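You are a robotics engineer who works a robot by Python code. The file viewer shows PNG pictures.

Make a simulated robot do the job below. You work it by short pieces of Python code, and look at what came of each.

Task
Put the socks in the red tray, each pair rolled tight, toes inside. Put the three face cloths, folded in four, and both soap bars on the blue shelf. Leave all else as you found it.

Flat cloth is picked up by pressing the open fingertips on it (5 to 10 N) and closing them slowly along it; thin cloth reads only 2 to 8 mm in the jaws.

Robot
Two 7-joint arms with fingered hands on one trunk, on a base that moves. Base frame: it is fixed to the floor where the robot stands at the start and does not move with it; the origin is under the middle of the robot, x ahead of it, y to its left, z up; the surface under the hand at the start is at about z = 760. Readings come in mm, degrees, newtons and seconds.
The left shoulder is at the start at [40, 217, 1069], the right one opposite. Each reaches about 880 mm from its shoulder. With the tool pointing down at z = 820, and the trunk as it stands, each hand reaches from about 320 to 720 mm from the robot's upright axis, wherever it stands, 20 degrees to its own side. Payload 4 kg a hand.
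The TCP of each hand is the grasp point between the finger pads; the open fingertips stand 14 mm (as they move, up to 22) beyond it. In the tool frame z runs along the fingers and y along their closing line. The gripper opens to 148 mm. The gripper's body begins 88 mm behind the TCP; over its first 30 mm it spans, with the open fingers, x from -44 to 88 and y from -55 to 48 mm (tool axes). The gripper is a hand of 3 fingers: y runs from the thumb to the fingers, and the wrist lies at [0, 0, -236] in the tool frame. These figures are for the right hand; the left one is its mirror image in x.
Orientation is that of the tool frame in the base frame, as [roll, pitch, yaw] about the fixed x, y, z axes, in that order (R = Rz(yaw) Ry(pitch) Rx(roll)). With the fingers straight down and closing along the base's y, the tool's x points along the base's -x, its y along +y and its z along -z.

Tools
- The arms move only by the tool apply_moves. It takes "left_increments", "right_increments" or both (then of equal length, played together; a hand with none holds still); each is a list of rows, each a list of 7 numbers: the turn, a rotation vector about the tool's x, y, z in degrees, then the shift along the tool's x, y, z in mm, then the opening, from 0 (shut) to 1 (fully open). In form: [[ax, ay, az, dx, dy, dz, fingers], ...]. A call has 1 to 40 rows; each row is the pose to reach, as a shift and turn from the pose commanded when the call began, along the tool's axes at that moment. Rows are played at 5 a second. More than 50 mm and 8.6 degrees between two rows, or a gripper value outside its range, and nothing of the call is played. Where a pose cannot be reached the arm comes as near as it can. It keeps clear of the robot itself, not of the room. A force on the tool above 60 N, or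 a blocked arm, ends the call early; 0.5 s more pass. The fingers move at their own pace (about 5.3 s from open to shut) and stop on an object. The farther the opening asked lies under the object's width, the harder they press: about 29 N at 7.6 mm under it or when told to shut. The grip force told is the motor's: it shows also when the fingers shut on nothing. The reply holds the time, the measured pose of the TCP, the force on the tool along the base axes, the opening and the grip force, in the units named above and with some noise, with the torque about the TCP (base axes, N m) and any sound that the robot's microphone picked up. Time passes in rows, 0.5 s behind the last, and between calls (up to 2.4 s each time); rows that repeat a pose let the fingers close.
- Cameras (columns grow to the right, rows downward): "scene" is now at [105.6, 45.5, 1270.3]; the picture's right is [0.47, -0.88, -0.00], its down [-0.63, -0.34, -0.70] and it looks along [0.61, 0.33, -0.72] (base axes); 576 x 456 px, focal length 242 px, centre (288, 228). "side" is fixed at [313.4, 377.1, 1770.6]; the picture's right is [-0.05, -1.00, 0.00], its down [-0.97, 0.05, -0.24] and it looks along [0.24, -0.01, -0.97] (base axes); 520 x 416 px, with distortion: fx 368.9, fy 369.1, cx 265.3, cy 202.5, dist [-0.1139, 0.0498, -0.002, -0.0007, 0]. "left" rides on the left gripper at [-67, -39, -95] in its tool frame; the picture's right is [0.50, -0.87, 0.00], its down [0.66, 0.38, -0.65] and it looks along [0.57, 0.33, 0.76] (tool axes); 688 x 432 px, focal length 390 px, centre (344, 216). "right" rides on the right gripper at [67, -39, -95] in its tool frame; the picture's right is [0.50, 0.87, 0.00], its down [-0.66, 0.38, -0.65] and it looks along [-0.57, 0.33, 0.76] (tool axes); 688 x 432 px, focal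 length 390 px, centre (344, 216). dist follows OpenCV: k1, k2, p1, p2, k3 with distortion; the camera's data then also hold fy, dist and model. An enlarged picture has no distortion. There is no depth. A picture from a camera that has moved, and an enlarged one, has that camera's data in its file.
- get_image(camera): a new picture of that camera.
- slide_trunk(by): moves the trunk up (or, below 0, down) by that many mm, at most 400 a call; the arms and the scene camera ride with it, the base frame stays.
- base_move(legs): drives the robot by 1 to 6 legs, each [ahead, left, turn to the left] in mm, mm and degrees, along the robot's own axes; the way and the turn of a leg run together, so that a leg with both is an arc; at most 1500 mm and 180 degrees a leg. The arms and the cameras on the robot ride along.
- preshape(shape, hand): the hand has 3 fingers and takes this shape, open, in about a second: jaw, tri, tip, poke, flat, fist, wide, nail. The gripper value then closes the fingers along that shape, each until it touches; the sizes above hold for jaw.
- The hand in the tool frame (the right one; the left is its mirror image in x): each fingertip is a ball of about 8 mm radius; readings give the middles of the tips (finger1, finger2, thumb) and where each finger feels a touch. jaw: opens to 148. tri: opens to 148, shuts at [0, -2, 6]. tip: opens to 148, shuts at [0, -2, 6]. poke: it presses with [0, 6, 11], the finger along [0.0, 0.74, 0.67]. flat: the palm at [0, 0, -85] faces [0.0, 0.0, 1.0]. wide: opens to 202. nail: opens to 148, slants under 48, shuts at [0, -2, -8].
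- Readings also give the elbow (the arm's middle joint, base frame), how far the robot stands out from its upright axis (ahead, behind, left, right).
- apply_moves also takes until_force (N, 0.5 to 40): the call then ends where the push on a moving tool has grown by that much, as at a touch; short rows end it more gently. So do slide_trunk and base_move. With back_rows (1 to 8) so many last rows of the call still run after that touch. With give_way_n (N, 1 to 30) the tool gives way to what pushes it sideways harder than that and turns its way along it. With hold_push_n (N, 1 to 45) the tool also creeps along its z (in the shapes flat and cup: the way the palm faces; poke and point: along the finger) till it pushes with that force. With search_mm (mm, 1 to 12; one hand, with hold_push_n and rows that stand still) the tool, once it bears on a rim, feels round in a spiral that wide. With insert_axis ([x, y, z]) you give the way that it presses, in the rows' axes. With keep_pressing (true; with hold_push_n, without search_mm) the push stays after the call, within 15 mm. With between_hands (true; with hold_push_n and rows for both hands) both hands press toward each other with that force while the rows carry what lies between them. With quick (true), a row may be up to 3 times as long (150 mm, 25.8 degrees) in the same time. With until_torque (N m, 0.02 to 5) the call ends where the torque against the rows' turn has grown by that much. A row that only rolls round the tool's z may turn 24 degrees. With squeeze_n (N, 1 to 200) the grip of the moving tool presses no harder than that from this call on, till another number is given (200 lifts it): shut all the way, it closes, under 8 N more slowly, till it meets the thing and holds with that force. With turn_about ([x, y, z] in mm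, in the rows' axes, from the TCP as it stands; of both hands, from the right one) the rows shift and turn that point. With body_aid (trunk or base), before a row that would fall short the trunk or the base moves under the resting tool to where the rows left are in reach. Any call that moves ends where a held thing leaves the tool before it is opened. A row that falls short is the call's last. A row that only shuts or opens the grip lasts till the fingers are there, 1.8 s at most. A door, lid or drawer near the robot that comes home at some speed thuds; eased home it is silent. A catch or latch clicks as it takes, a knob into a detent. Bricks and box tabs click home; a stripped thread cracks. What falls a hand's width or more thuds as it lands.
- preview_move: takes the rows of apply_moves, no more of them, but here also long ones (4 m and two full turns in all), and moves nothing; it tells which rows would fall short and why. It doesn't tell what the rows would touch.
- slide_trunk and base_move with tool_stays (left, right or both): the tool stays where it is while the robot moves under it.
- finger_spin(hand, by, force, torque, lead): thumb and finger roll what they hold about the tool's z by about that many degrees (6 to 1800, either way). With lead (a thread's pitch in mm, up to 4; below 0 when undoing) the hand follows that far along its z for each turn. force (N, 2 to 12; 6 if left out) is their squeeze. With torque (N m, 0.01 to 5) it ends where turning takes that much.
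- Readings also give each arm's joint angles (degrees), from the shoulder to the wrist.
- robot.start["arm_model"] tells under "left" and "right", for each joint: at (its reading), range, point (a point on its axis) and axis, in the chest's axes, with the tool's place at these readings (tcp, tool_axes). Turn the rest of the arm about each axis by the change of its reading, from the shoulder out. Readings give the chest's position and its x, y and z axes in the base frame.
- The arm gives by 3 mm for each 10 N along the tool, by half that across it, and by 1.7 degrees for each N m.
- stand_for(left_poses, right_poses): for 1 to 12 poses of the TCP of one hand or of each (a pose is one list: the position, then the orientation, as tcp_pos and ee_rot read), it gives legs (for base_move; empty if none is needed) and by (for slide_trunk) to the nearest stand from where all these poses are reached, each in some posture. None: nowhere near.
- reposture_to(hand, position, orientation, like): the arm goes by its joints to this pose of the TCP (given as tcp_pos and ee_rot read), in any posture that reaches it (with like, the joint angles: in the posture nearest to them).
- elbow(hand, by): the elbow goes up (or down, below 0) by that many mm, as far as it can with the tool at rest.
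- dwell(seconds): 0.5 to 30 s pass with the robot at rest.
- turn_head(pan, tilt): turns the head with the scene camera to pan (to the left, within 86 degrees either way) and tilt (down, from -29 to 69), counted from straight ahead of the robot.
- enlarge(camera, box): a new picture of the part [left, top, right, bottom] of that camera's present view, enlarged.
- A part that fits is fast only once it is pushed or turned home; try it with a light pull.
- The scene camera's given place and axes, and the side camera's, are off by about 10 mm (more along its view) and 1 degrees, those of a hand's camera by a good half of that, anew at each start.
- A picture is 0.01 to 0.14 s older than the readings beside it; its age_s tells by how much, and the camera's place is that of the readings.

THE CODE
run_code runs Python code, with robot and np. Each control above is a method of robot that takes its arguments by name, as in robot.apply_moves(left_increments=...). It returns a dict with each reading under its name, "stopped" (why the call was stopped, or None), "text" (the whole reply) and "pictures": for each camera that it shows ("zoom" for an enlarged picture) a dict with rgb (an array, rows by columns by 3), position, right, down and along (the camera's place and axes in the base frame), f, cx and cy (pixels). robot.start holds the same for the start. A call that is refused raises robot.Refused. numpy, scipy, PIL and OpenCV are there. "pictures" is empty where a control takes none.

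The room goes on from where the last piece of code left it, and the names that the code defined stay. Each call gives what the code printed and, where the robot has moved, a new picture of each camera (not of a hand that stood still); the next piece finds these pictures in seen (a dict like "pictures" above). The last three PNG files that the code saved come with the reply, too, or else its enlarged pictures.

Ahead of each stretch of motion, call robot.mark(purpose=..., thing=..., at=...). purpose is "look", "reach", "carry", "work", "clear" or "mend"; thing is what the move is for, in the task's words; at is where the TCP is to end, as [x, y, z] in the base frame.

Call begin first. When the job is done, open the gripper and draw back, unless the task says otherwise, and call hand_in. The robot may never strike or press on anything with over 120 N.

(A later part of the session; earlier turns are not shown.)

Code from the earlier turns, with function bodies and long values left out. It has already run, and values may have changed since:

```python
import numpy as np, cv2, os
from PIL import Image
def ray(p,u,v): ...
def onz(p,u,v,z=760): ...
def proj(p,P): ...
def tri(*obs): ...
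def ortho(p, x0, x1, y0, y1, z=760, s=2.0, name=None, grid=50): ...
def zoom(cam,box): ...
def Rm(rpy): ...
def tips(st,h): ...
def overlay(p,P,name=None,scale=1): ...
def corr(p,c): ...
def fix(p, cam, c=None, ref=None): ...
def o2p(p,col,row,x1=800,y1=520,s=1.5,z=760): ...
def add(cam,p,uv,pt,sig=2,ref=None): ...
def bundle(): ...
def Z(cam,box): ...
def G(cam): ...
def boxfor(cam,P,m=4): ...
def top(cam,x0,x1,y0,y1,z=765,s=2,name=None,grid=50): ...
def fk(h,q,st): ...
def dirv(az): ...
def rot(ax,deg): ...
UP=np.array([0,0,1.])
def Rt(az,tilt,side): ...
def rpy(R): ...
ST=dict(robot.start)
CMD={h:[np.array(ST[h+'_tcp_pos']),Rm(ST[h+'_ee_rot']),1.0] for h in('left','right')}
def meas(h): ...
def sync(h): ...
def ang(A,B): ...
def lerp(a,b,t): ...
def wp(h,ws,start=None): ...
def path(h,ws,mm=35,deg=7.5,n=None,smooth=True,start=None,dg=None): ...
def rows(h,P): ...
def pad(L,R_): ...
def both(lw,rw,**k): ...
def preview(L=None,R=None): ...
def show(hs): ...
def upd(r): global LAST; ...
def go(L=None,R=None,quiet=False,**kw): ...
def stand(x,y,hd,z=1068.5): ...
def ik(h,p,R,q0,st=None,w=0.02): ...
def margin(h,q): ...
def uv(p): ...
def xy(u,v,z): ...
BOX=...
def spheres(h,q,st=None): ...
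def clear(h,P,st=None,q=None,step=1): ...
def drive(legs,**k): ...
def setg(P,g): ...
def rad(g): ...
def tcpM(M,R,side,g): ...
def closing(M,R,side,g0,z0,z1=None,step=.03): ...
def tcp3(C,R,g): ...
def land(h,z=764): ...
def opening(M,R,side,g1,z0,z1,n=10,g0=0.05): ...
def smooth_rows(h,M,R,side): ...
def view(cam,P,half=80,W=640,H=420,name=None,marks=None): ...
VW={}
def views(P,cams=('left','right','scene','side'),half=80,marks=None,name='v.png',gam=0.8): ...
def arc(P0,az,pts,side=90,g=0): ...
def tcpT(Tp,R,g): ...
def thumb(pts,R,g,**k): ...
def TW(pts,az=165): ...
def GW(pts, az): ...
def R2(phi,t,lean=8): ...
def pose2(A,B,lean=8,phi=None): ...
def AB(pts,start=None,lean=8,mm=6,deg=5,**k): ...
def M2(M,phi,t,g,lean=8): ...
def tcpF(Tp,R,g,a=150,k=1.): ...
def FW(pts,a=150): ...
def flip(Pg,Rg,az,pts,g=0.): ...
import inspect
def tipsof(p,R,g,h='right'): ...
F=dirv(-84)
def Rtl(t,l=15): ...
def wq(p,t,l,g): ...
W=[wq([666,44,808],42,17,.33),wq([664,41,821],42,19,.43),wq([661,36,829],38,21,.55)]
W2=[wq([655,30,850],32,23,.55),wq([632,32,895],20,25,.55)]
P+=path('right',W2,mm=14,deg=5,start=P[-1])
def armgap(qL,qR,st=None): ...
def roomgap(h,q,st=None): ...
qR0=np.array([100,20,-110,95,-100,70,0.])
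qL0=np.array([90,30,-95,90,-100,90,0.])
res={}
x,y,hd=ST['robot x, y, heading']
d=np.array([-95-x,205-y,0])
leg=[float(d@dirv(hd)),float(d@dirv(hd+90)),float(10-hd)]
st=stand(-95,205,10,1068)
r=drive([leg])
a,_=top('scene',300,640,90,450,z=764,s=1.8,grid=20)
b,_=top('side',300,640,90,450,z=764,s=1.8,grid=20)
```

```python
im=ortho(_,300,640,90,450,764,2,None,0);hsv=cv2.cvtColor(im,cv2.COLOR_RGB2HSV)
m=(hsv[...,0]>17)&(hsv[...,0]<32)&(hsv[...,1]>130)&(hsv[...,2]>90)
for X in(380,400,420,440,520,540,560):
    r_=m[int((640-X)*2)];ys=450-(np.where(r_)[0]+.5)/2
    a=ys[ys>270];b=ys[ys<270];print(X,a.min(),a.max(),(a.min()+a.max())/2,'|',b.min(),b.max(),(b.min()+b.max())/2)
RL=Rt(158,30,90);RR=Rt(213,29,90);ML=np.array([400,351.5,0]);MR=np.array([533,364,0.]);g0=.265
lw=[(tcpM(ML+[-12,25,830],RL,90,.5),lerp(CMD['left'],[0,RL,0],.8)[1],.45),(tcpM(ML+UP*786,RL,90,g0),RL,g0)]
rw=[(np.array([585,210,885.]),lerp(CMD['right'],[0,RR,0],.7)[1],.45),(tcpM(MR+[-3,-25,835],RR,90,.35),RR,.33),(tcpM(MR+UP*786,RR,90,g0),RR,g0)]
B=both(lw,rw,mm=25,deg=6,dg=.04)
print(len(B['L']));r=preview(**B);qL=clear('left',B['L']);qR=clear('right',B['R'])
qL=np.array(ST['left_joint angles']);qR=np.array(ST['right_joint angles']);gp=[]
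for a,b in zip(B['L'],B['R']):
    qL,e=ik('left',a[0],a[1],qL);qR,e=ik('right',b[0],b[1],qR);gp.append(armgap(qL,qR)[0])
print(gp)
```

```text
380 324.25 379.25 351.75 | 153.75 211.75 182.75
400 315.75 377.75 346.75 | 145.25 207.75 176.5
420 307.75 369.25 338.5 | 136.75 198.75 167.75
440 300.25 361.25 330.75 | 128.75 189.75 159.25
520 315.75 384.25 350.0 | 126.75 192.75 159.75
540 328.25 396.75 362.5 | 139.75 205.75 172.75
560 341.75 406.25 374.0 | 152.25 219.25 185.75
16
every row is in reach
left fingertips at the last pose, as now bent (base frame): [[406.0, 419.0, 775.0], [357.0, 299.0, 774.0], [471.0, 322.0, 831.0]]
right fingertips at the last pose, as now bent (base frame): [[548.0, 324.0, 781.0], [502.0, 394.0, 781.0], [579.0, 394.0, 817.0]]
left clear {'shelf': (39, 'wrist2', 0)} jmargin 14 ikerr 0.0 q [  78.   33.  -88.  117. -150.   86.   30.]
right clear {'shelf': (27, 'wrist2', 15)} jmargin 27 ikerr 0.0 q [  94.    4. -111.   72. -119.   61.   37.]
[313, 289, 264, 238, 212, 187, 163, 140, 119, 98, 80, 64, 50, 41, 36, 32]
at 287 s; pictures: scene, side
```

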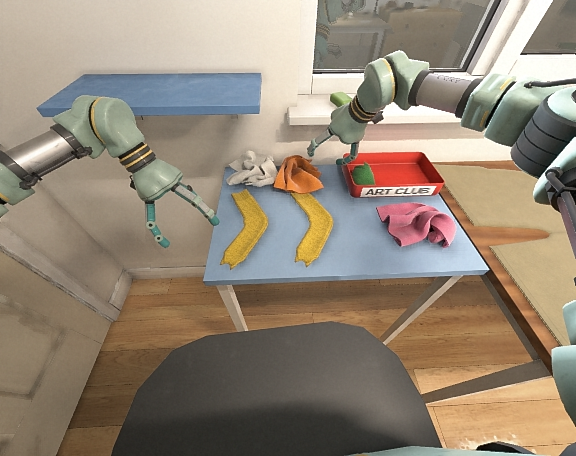

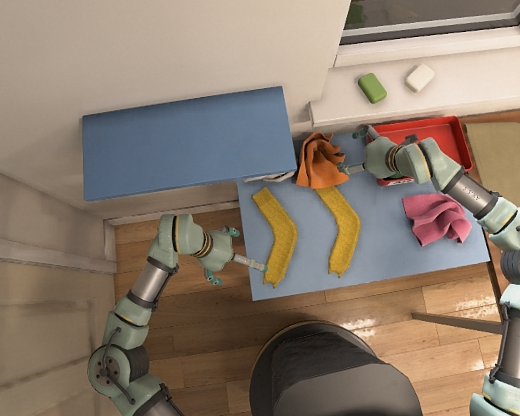

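```python
ML=np.array([400,347,0.]);MR=np.array([533,358,0.]);RR=Rt(212,29,90)
lw=[(tcpM(ML+[-12,25,830],RL,90,.5),lerp(CMD['left'],[0,RL,0],.8)[1],.45),(tcpM(ML+UP*782,RL,90,g0),RL,g0)]
rw=[(np.array([585,210,885.]),lerp(CMD['right'],[0,RR,0],.7)[1],.45),(tcpM(MR+[-3,-25,835],RR,90,.35),RR,.33),(tcpM(MR+UP*782,RR,90,g0),RR,g0)]
B=both(lw,rw,mm=25,deg=6,dg=.038)
r=preview(**B)
if 'every row' in r['text']:
    robot.mark(purpose='reach',thing='yellow socks',at=B['R'][-1][0].round().tolist())
    go(**B)
mk=[list(t[:2])+[765] for h in('left','right') for t in tips(ST,h)[:2]]
views([465,345,770],half=130,marks=mk)
```

```text
every row is in reach
left fingertips at the last pose, as now bent (base frame): [[406.0, 414.0, 771.0], [357.0, 295.0, 770.0], [471.0, 318.0, 827.0]]
right fingertips at the last pose, as now bent (base frame): [[547.0, 318.0, 777.0], [503.0, 389.0, 777.0], [579.0, 387.0, 813.0]]
["left joints allow a turn about the tool's z of: [260.0, -160.0]", "right joints allow a turn about the tool's z of: [160.0, -220.0]"]
t 291.3
left pos [408.3, 343.0, 794.3] rot [-150.0, -0.2, -112.1] F [-0.3, -0.1, 1.0] w 38.6 gF 0.1 q [78.7, 32.6, -88.6, 117.3, -150.4, 86.0, 31.6] err [-0.  -0.6  0.2] 0.2
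   tips [[409.1, 367.8, 783.0], [391.5, 323.8, 782.2], [434.0, 332.4, 803.3]] {}
right pos [540.6, 362.7, 794.0] rot [-151.1, -0.1, -58.2] F [0.7, 0.0, 0.3] w 39.4 gF 0.1 q [94.3, 5.8, -110.7, 74.2, -121.9, 61.9, 39.4] err [-0.2 -0.2  0.1] 0.2
   tips [[544.7, 338.7, 782.3], [519.6, 378.4, 781.7], [563.4, 377.2, 802.5]] {}
at 291 s; pictures: scene, right, left, side, v.png
```

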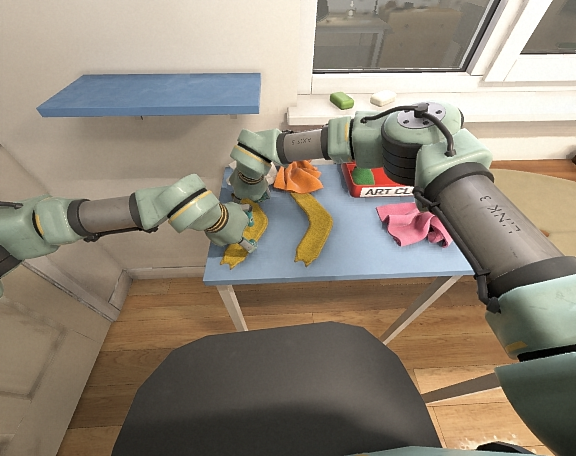

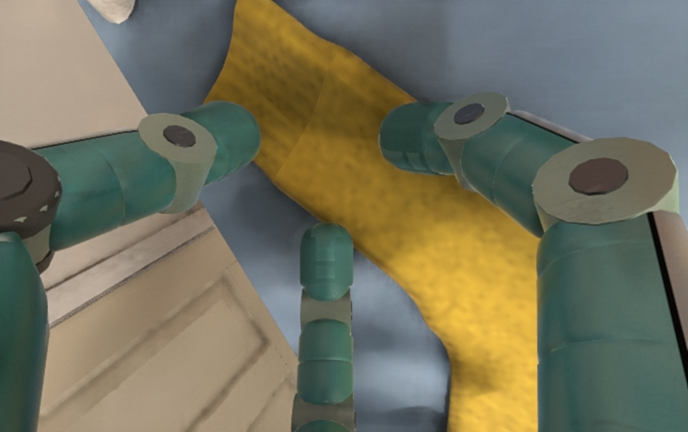

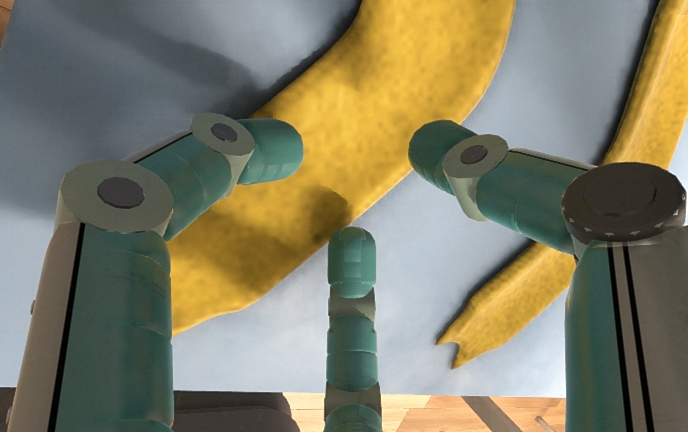

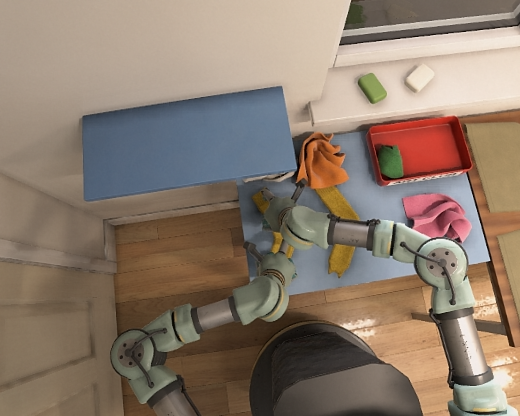

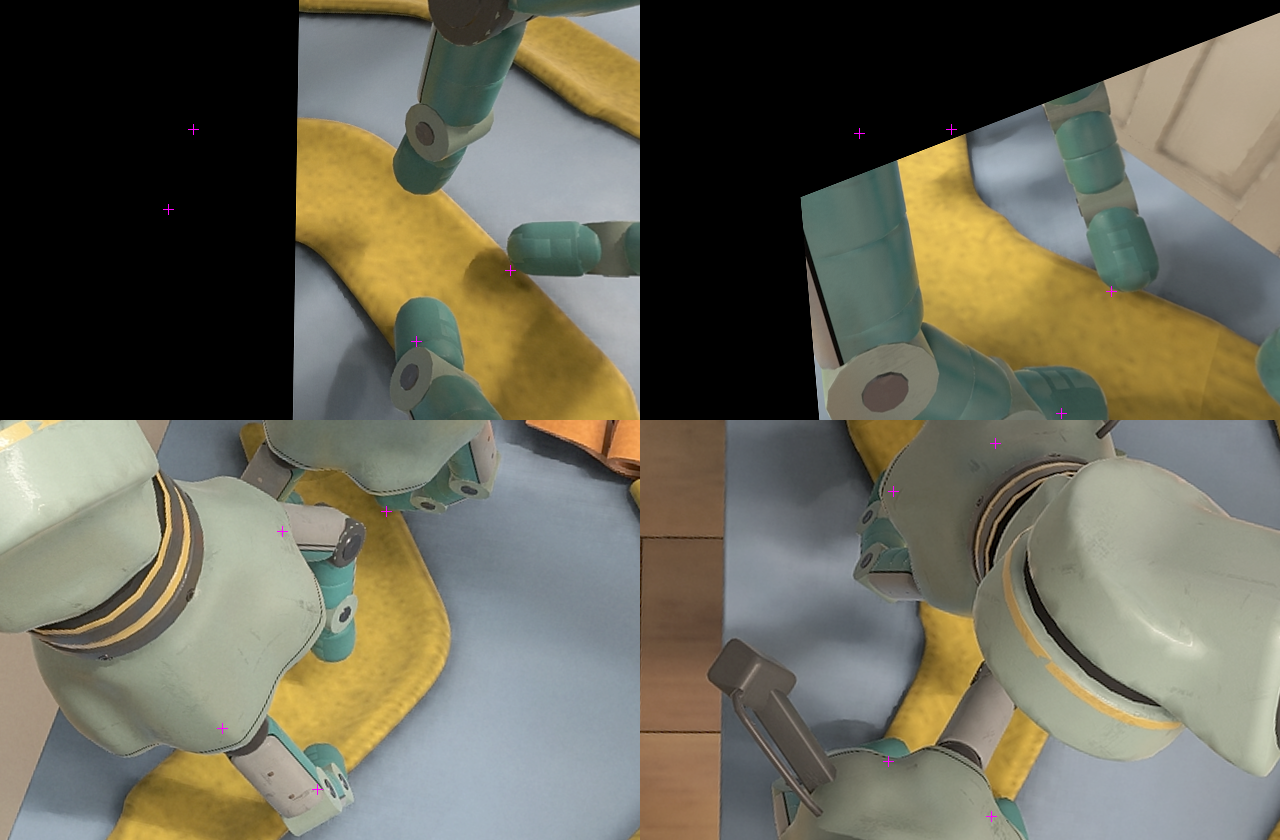

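```python
ML=ML+dirv(68)*2
F0={h:np.array(ST[h+'_force']) for h in('left','right')}
B=both([(tcpM(ML+UP*769.8,RL,90,g0),RL,g0)],[(tcpM(MR+UP*770,RR,90,g0),RR,g0)],mm=4)
robot.mark(purpose='reach',thing='yellow socks',at=B['R'][-1][0].round().tolist())
go(**B)
for h in F0: print(h,np.array(ST[h+'_force'])-F0[h],ST.get(h+'_touch'))
```

```text
["left joints allow a turn about the tool's z of: [260.0, -160.0]", "right joints allow a turn about the tool's z of: [160.0, -220.0]"]
t 292.5
left pos [409.0, 345.0, 782.9] rot [-150.0, -0.2, -112.1] F [-0.1, -0.1, 1.8] w 38.6 gF 0.1 q [77.4, 32.8, -89.0, 116.7, -151.4, 84.8, 31.6] err [-0.1 -0.5  1. ] 0.2
   tips [[409.8, 369.8, 771.6], [392.2, 325.8, 770.8], [434.7, 334.4, 791.9]] {}
right pos [540.5, 362.2, 782.5] rot [-151.1, 0.0, -58.2] F [0.4, -0.7, 1.0] w 39.4 gF 0.0 q [93.1, 5.7, -111.0, 73.8, -122.8, 61.1, 40.0] err [-0.3 -0.7  0.6] 0.2
   tips [[544.6, 338.2, 770.7], [519.5, 377.9, 770.2], [563.3, 376.7, 791.0]] {}
left [0.2 0.  0.8] [None, [5.4, 6.3, 16.7], None]
right [-0.3 -0.7  0.7] [None, None, [4.5, -14.4, 13.1]]
at 293 s; pictures: scene, right, left, side
```

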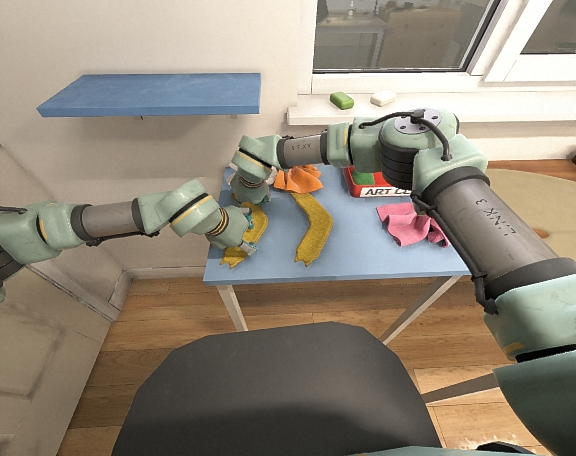

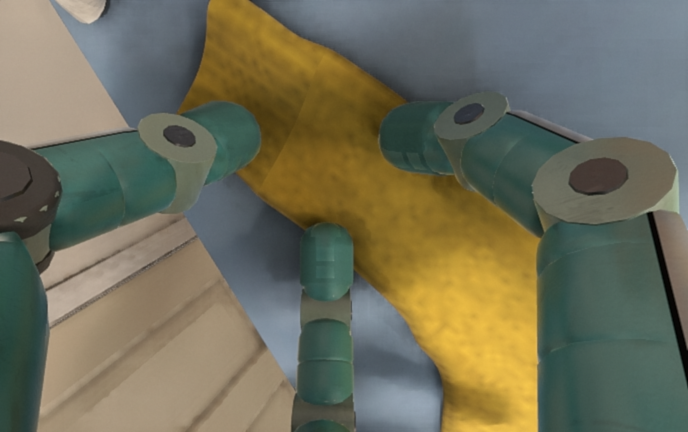

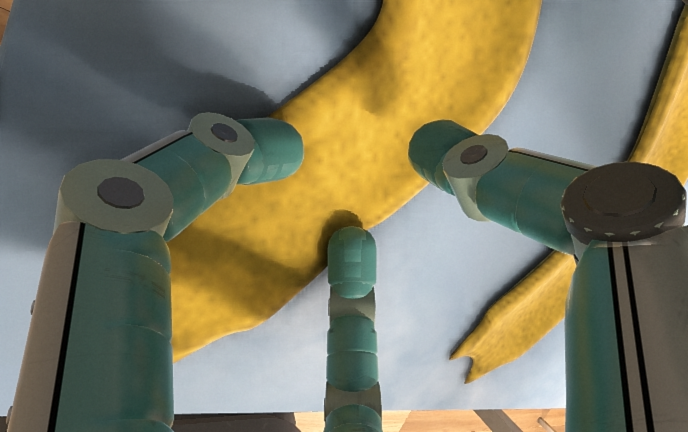

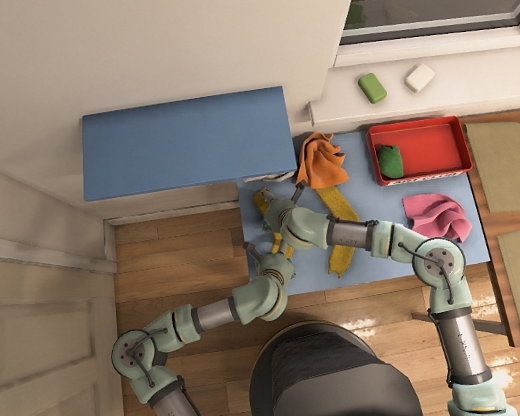

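```python
PL=closing(ML,RL,90,g0,768.2,768.6,step=.03);PR=closing(MR,RR,90,g0,768.5,768.9,step=.03)
robot.mark(purpose='reach',thing='yellow socks',at=PR[-1][0].round().tolist())
go(L=PL,R=PR,squeeze_n=4)
for h in F0: print(h,np.array(ST[h+'_force'])-F0[h])
a=view('left',ML+UP*772,60)['rgb'];b=view('right',MR+UP*772,60)['rgb'];c=view('scene',[465,345,770],160)['rgb'];d=view('side',[465,345,770],200)['rgb']
Image.fromarray(np.vstack([np.hstack([a,b]),np.hstack([c,d])])).save('v.png')
```

```text
["left joints allow a turn about the tool's z of: [260.0, -160.0]", "right joints allow a turn about the tool's z of: [160.0, -220.0]"]
t 295.3
left pos [402.0, 347.5, 778.9] rot [-149.9, -0.2, -112.1] F [0.3, -1.0, 3.8] w 0.0 gF 3.3 q [76.7, 33.5, -89.3, 118.0, -152.4, 84.9, 32.2] err [-0.7 -0.6  2.2] 0.2
   tips [[406.3, 355.6, 769.7], [399.7, 339.7, 770.0], [410.9, 344.1, 774.7]] {}
right pos [534.8, 358.5, 779.2] rot [-151.0, -0.1, -58.2] F [-0.7, -0.3, 4.5] w 0.0 gF 3.9 q [93.0, 6.3, -111.3, 75.7, -124.2, 61.1, 41.8] err [-0.1 -0.7  2.2] 0.2
   tips [[540.1, 351.1, 770.3], [531.6, 365.5, 770.8], [541.9, 362.8, 774.6]] {}
left [ 0.6 -0.9  2.8]
right [-1.4 -0.3  4.2]
at 299 s; pictures: scene, right, left, side, v.png
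```

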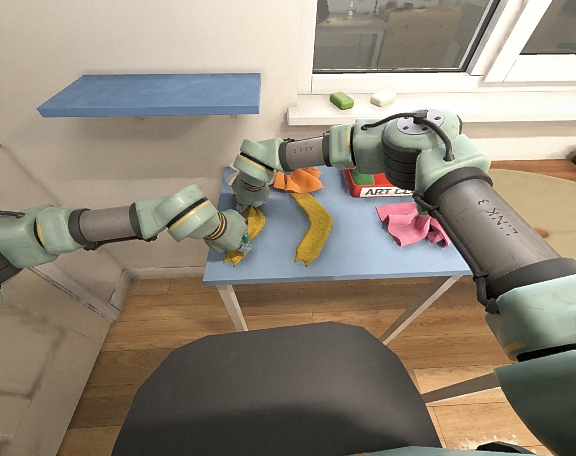

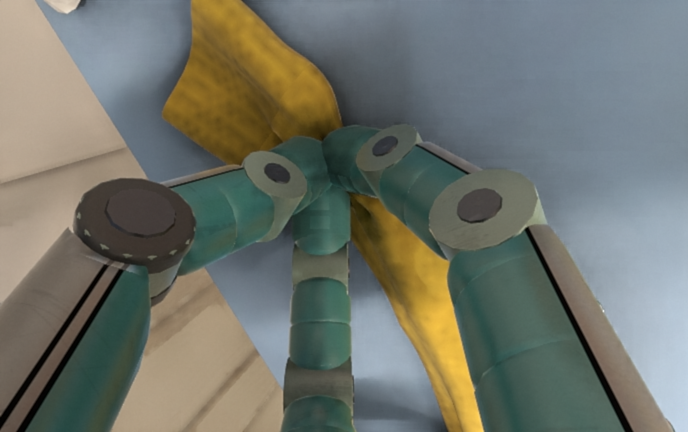

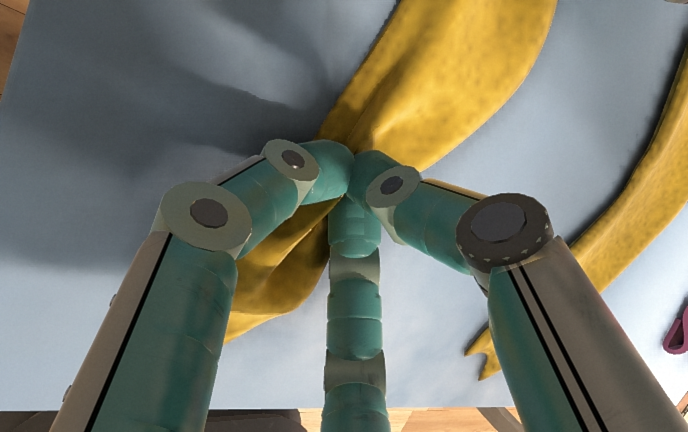

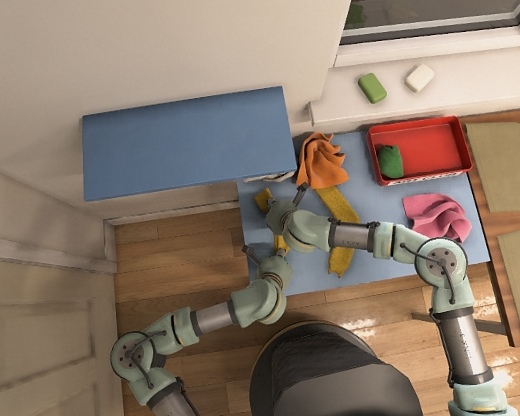

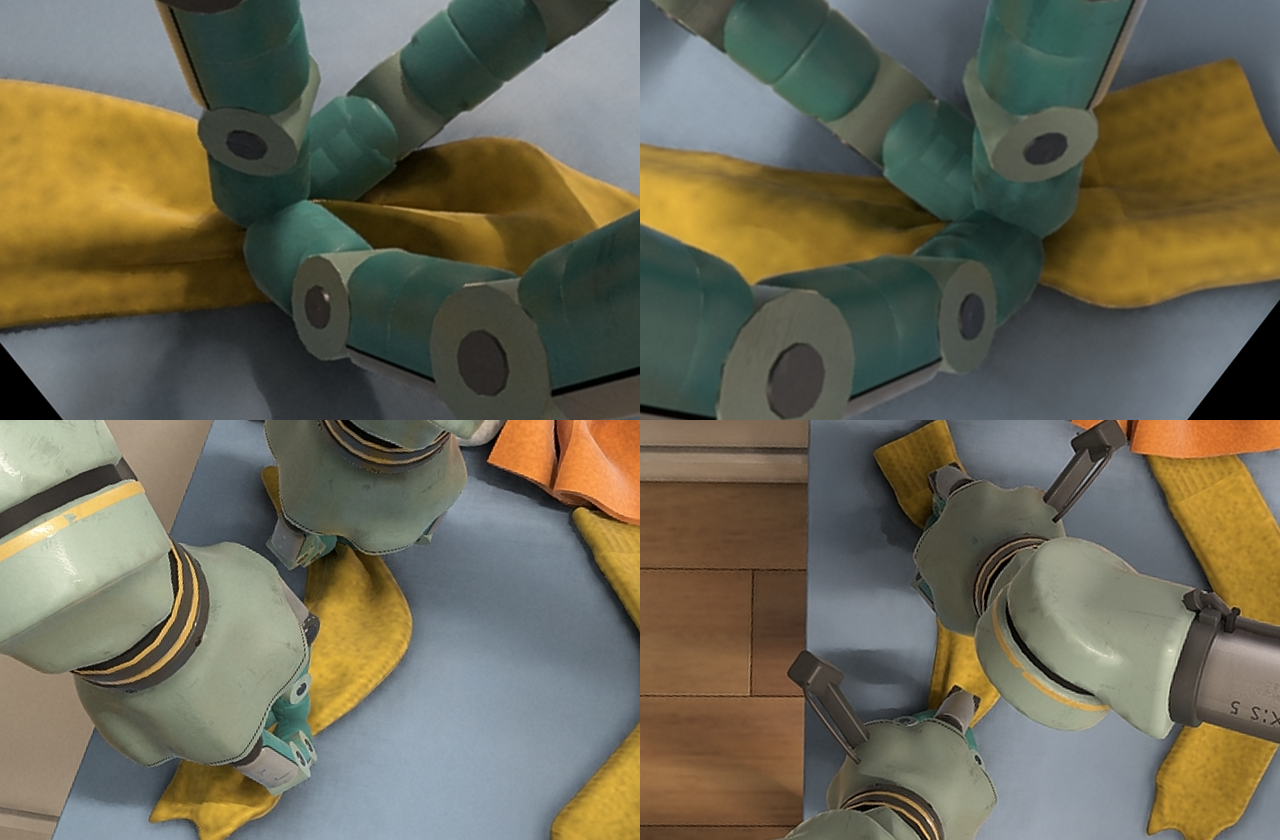

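```python
pL,_,_g=CMD['left'];pR,_,_g=CMD['right']
B=both([(pL+[0,-2,26],RL,0)],[(pR+[0,-2,26],RR,0)],mm=6)
robot.mark(purpose='carry',thing='yellow socks',at=B['R'][-1][0].round().tolist())
go(**B)
def v4(PL,PR,Pc,hl=60,hc=160,hs=200):
    VW['left']=view('left',PL,hl);VW['right']=view('right',PR,hl);VW['scene']=view('scene',Pc,hc);VW['side']=view('side',Pc,hs)
    I=[(255*(VW[c]['rgb']/255.)**.8).astype(np.uint8) for c in('left','right','scene','side')]
    Image.fromarray(np.vstack([np.hstack(I[:2]),np.hstack(I[2:])])).save('v.png')
v4(ML+UP*785,MR+UP*785,[465,345,780],80)
```

```text
["left joints allow a turn about the tool's z of: [260.0, -160.0]", "right joints allow a turn about the tool's z of: [160.0, -220.0]"]
t 300.2
left pos [402.2, 345.9, 803.6] rot [-150.0, -0.2, -112.1] F [0.1, 0.4, 0.8] w 0.0 gF 3.6 q [79.8, 33.4, -88.1, 119.1, -149.8, 87.3, 31.6] err [-0.5 -0.2  0.9] 0.2
   tips [[405.6, 353.6, 796.1], [399.8, 339.4, 795.5], [408.6, 343.4, 799.5]] {}
right pos [535.1, 356.6, 802.7] rot [-151.1, -0.1, -58.2] F [0.0, -0.2, -0.6] w 0.0 gF 3.8 q [96.3, 6.9, -111.7, 77.2, -121.3, 61.8, 41.1] err [ 0.2 -0.6 -0.3] 0.2
   tips [[539.6, 350.4, 794.0], [531.4, 363.2, 793.2], [541.1, 360.3, 798.4]] {}
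at 308 s; pictures: scene, right, left, side, v.png
```

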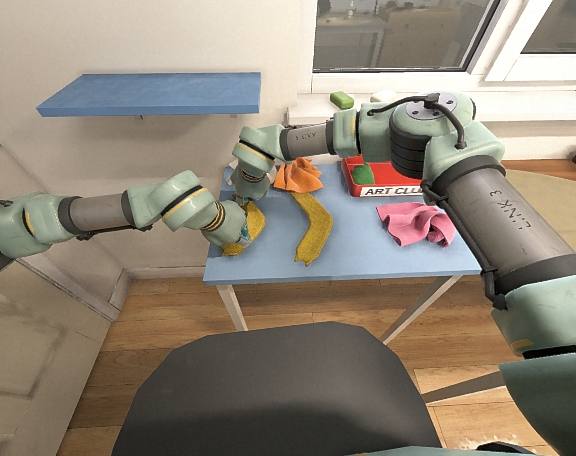

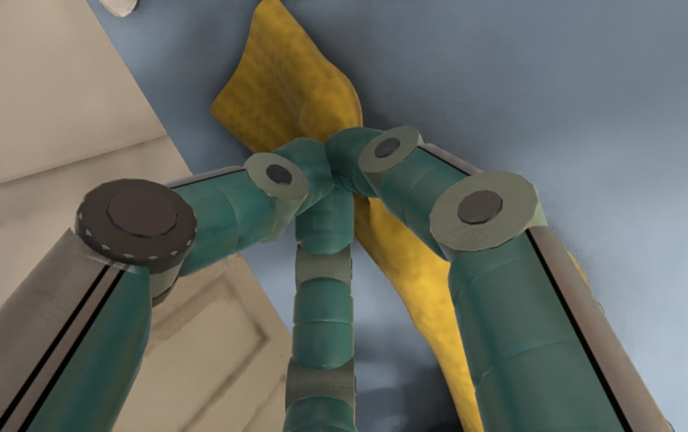

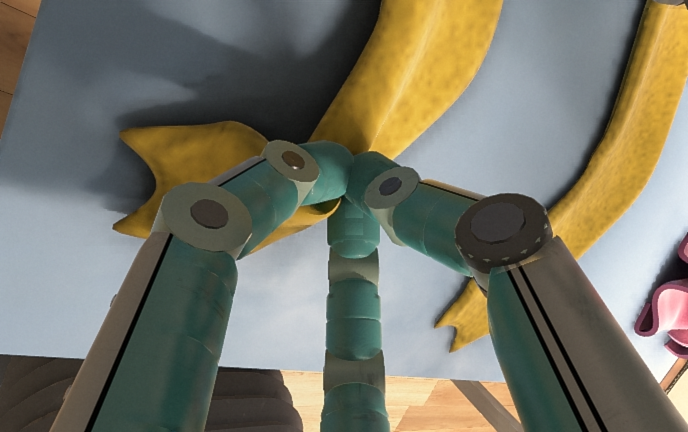

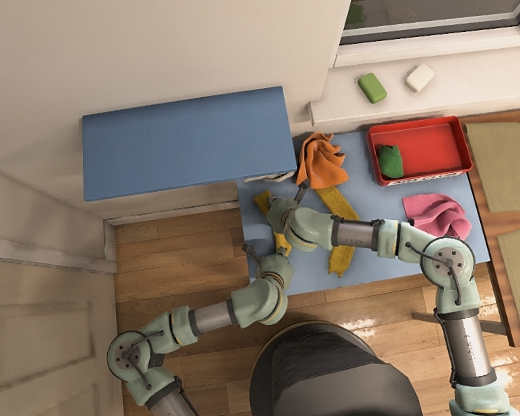

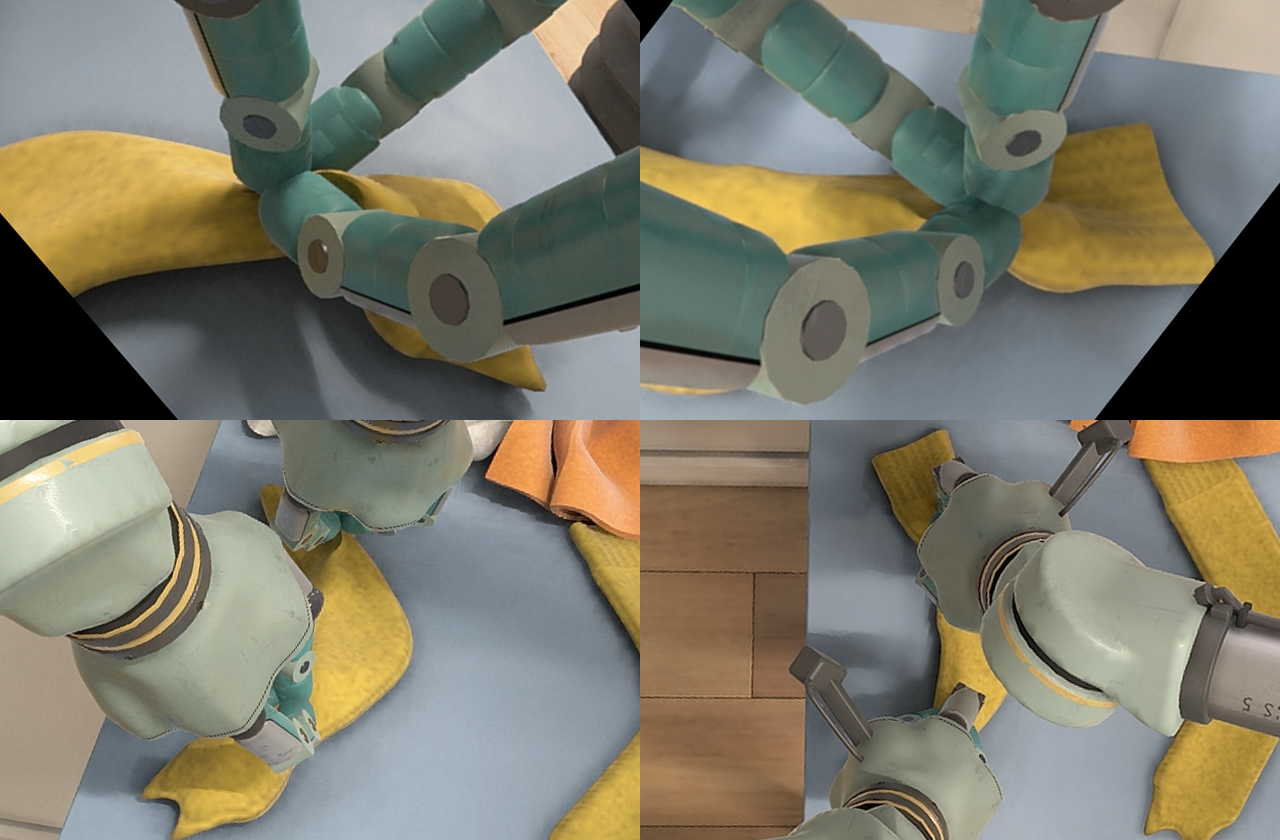

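```python
D=np.array([26,-180.5,0])
lw=[(pL+[2,-20,58],RL,0),(pL+D+[0,15,62],RL,0),(pL+D+UP*50,RL,0)]
rw=[(pR+[2,-20,58],RR,0),(pR+D+[0,15,62],RR,0),(pR+D+UP*50,RR,0)]
B=both(lw,rw,mm=16)
r=preview(**B);clear('right',B['R'])
if 'every row' in r['text']:
    robot.mark(purpose='carry',thing='yellow socks',at=B['R'][-1][0].round().tolist())
    go(**B)
v4(ML+D+[-20,5,790],MR+D+UP*795,[480,175,790],90,180,200)
```

```text
every row is in reach
left fingertips at the last pose, as now bent (base frame): [[432.0, 175.0, 819.0], [426.0, 161.0, 819.0], [435.0, 165.0, 823.0]]
right fingertips at the last pose, as now bent (base frame): [[564.0, 172.0, 817.0], [556.0, 185.0, 817.0], [566.0, 182.0, 823.0]]
right clear {'shelf': (38, 'wrist2', 0)} jmargin 31 ikerr 0.0 q [ 101.   32. -114.   91. -118.   58.   30.]
["left joints allow a turn about the tool's z of: [260.0, -140.0]", "right joints allow a turn about the tool's z of: [180.0, -210.0]"]
t 316.0
left pos [428.9, 166.8, 826.9] rot [-149.8, 0.1, -112.0] F [0.2, -0.3, 0.8] w 0.0 gF 3.7 q [85.0, 4.8, -90.7, 101.5, -150.9, 92.8, 40.2] err [ 0.2 -0.8  0.2] 0.2
   tips [[431.8, 173.5, 819.6], [426.6, 159.9, 818.3], [435.3, 164.3, 822.8]] {}
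right pos [561.0, 178.5, 827.0] rot [-151.1, 0.0, -58.2] F [0.5, -0.2, 0.4] w 0.0 gF 4.5 q [100.9, 31.9, -113.6, 92.6, -118.5, 58.2, 30.8] err [ 0.1 -0.2  0. ] 0.2
   tips [[564.0, 171.1, 817.8], [556.4, 185.3, 818.1], [567.0, 182.2, 822.7]] {}
at 316 s; pictures: scene, right, left, side, v.png
```

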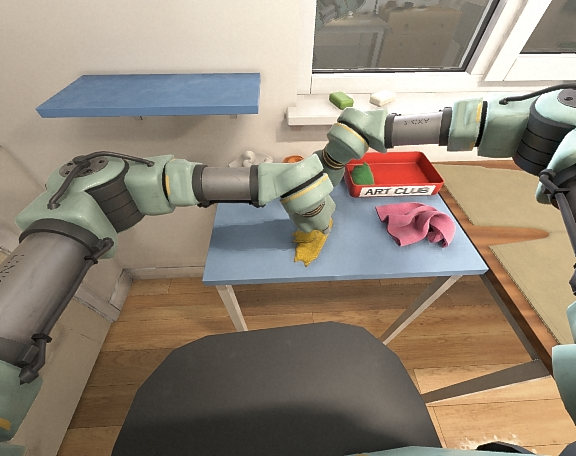

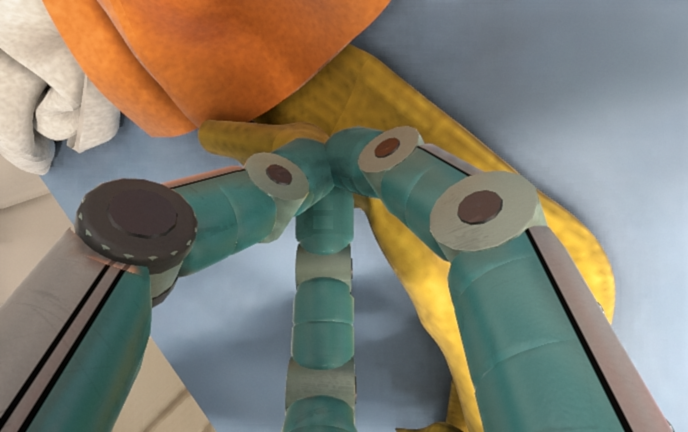

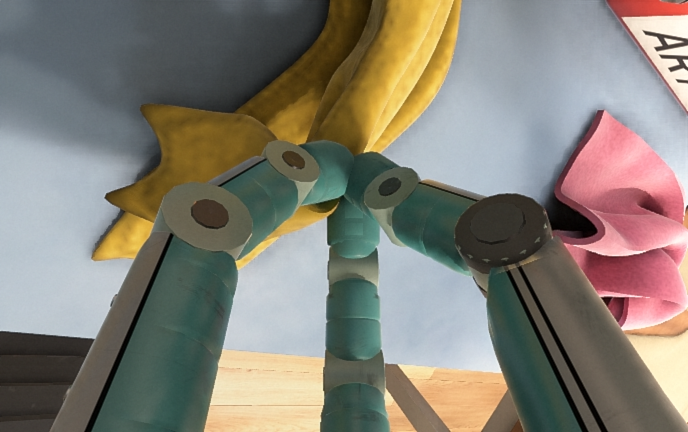

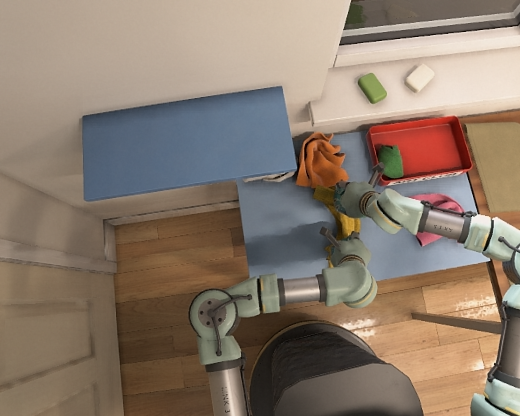

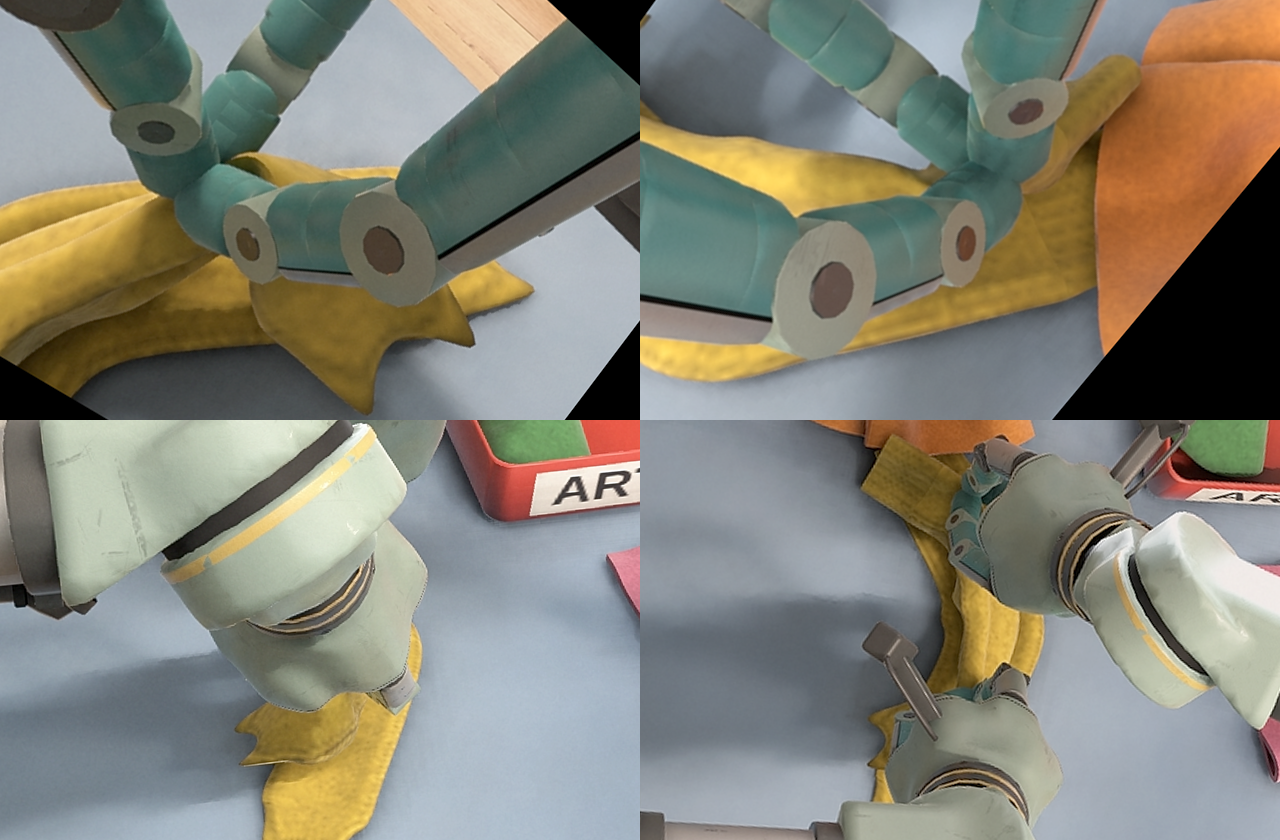

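```python
print(tri((VW['left'],368,412),(VW['scene'],238,308)),tri((VW['left'],472,345),(VW['scene'],243,343)))
print(tri((VW['right'],1125-640,58),(VW['side'],892-640,436-420)),tri((VW['right'],1125-640,58),(VW['side'],863-640,488-420)))
a=view('side',[500,180,795],130,W=900,H=900)['rgb'];Image.fromarray((255*(a/255.)**.7).astype(np.uint8)).save('t.png')
```

```text
(array([420.3, 224.8, 782. ]), [1.0, 1.0]) (array([390.6, 223.3, 790.8]), [1.2, 1.2])
(array([591.6, 234.6, 808.5]), [0.3, 0.3]) (array([577.3, 247.7, 790.6]), [16.7, 16.7])
at 316 s; pictures: t.png
```

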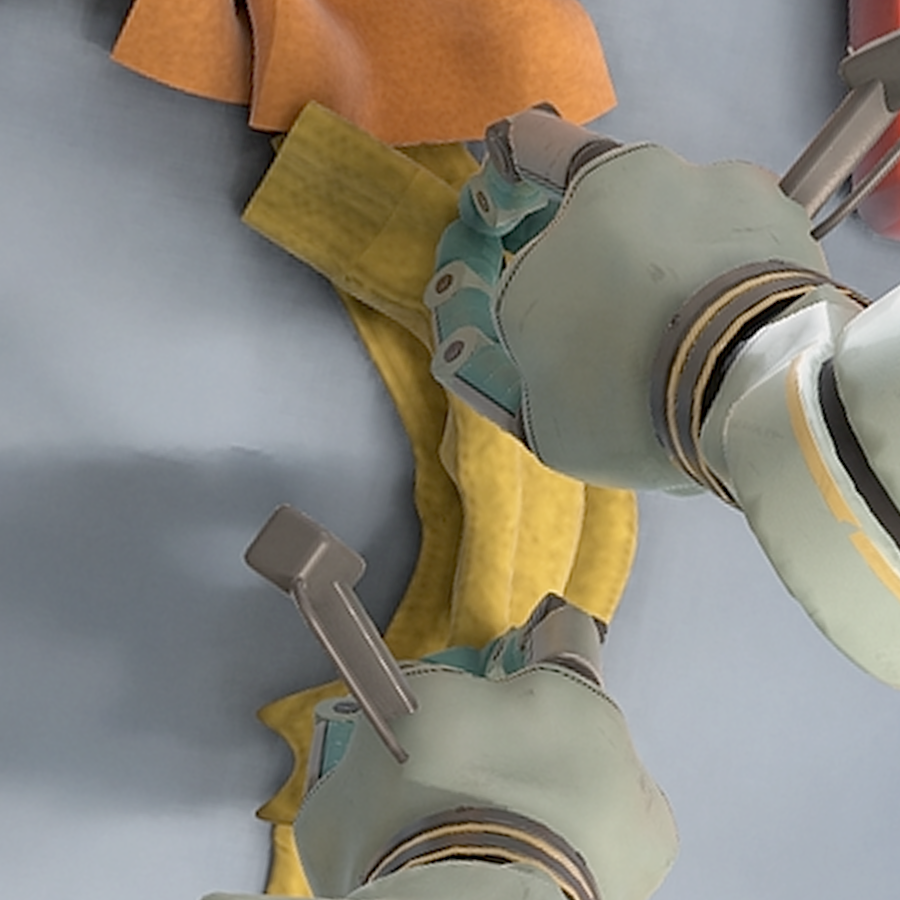

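```python
zl=3.5
lw=[(pL+D+[-2,-30,58],RL,0),(pL+D+[-2,-31,42],RL,0),(pL+D+[-1,-17,18],RL,0),(pL+D+[0,0,zl+2],RL,0)]
rw=[(pR+D+[0,-30,58],RR,0),(pR+D+[0,-31,42],RR,0),(pR+D+[0,-17,18],RR,0),(pR+D+[0,0,zl+2],RR,0)]
B=both(lw,rw,mm=8)
robot.mark(purpose='carry',thing='yellow socks',at=B['R'][-1][0].round().tolist())
go(**B)
v4(ML+D+[-20,5,775],MR+D+UP*775,[470,175,775],90,160,180)
```

```text
["left joints allow a turn about the tool's z of: [280.0, -140.0]", "right joints allow a turn about the tool's z of: [180.0, -220.0]"]
t 319.4
left pos [428.6, 166.9, 783.0] rot [-149.9, 0.1, -112.0] F [-0.3, -0.3, 3.0] w 0.0 gF 4.3 q [82.0, 4.6, -95.8, 99.8, -152.8, 86.9, 44.2] err [-0.1 -0.7  0.8] 0.1
   tips [[431.5, 173.6, 775.7], [426.1, 160.0, 774.9], [435.0, 164.4, 778.9]] {}
right pos [560.7, 178.6, 783.4] rot [-151.0, 0.0, -58.2] F [0.6, -1.4, 2.0] w 0.0 gF 4.0 q [95.3, 31.3, -113.7, 91.0, -123.4, 55.1, 34.0] err [-0.2 -0.1  0.9] 0.2
   tips [[564.5, 172.1, 774.3], [556.6, 184.4, 774.2], [566.7, 182.3, 779.1]] {}
at 328 s; pictures: scene, right, left, side, v.png
```

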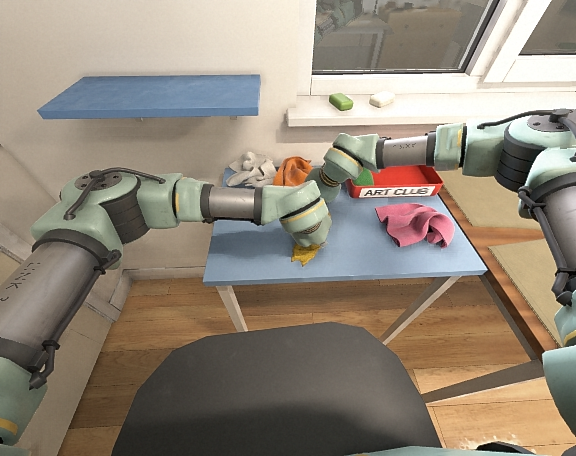

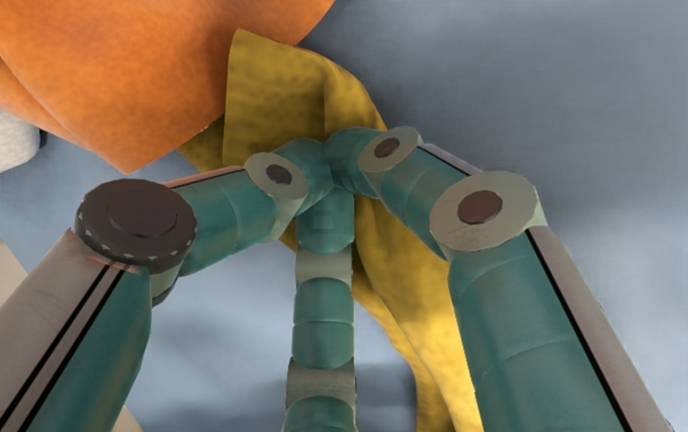

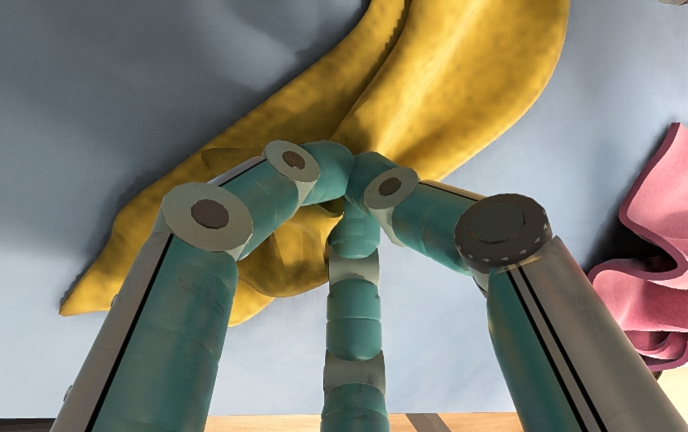

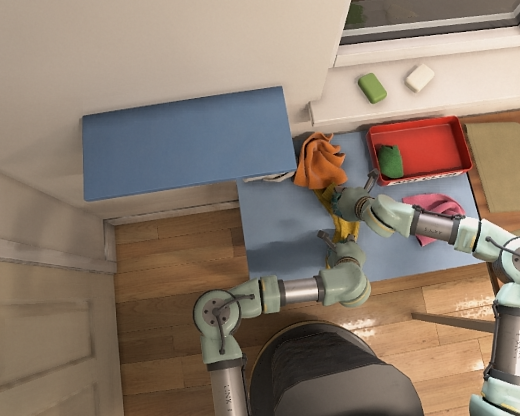

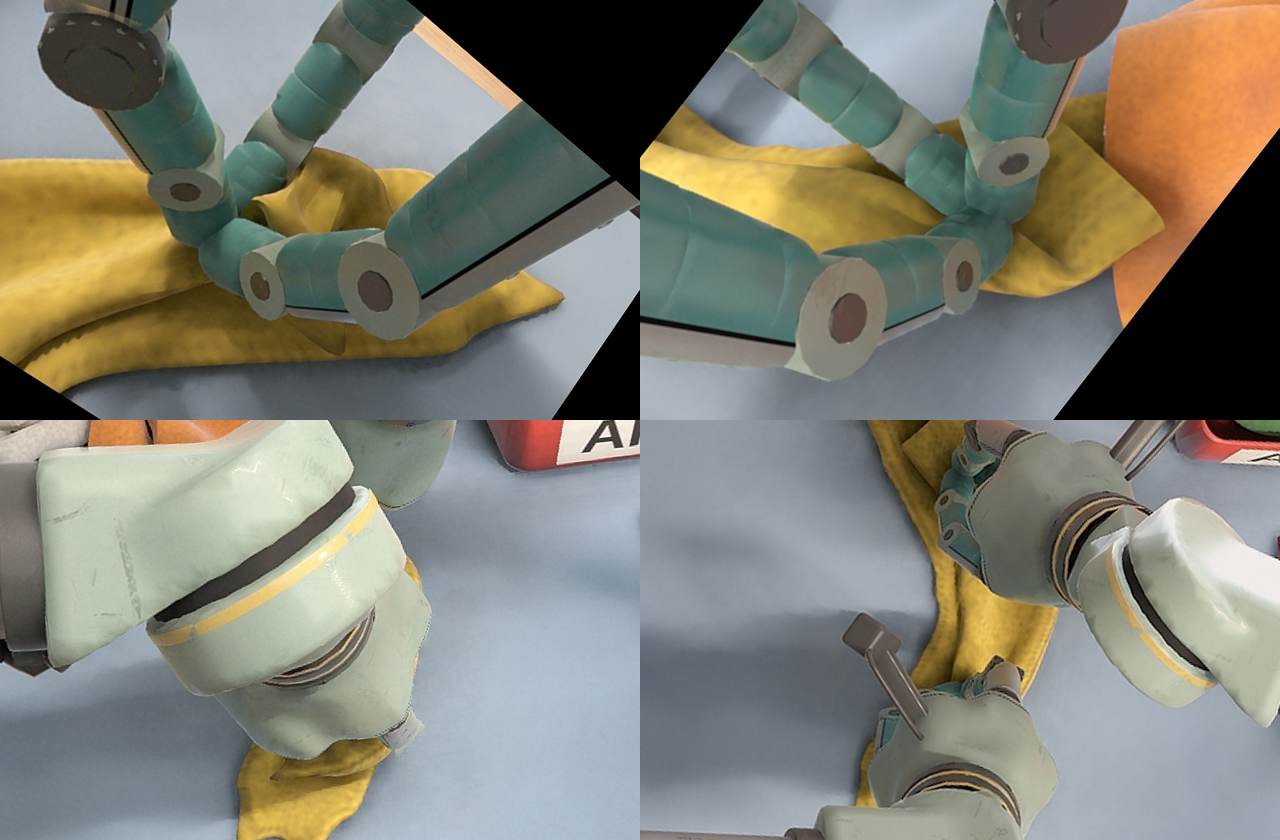

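```python
I=[top(c,330,630,80,270,z=766,s=3,grid=20)[0] for c in('left','right')]
J=[top(c,330,630,80,270,z=766,s=3,grid=20)[0] for c in('scene','side')]
g_=lambda a:(255*(a/255.)**.7).astype(np.uint8)
Image.fromarray(g_(np.hstack(I))).save('t.png');Image.fromarray(g_(np.hstack(J))).save('t2.png')
```

```text
at 335 s; pictures: t.png, t2.png
```

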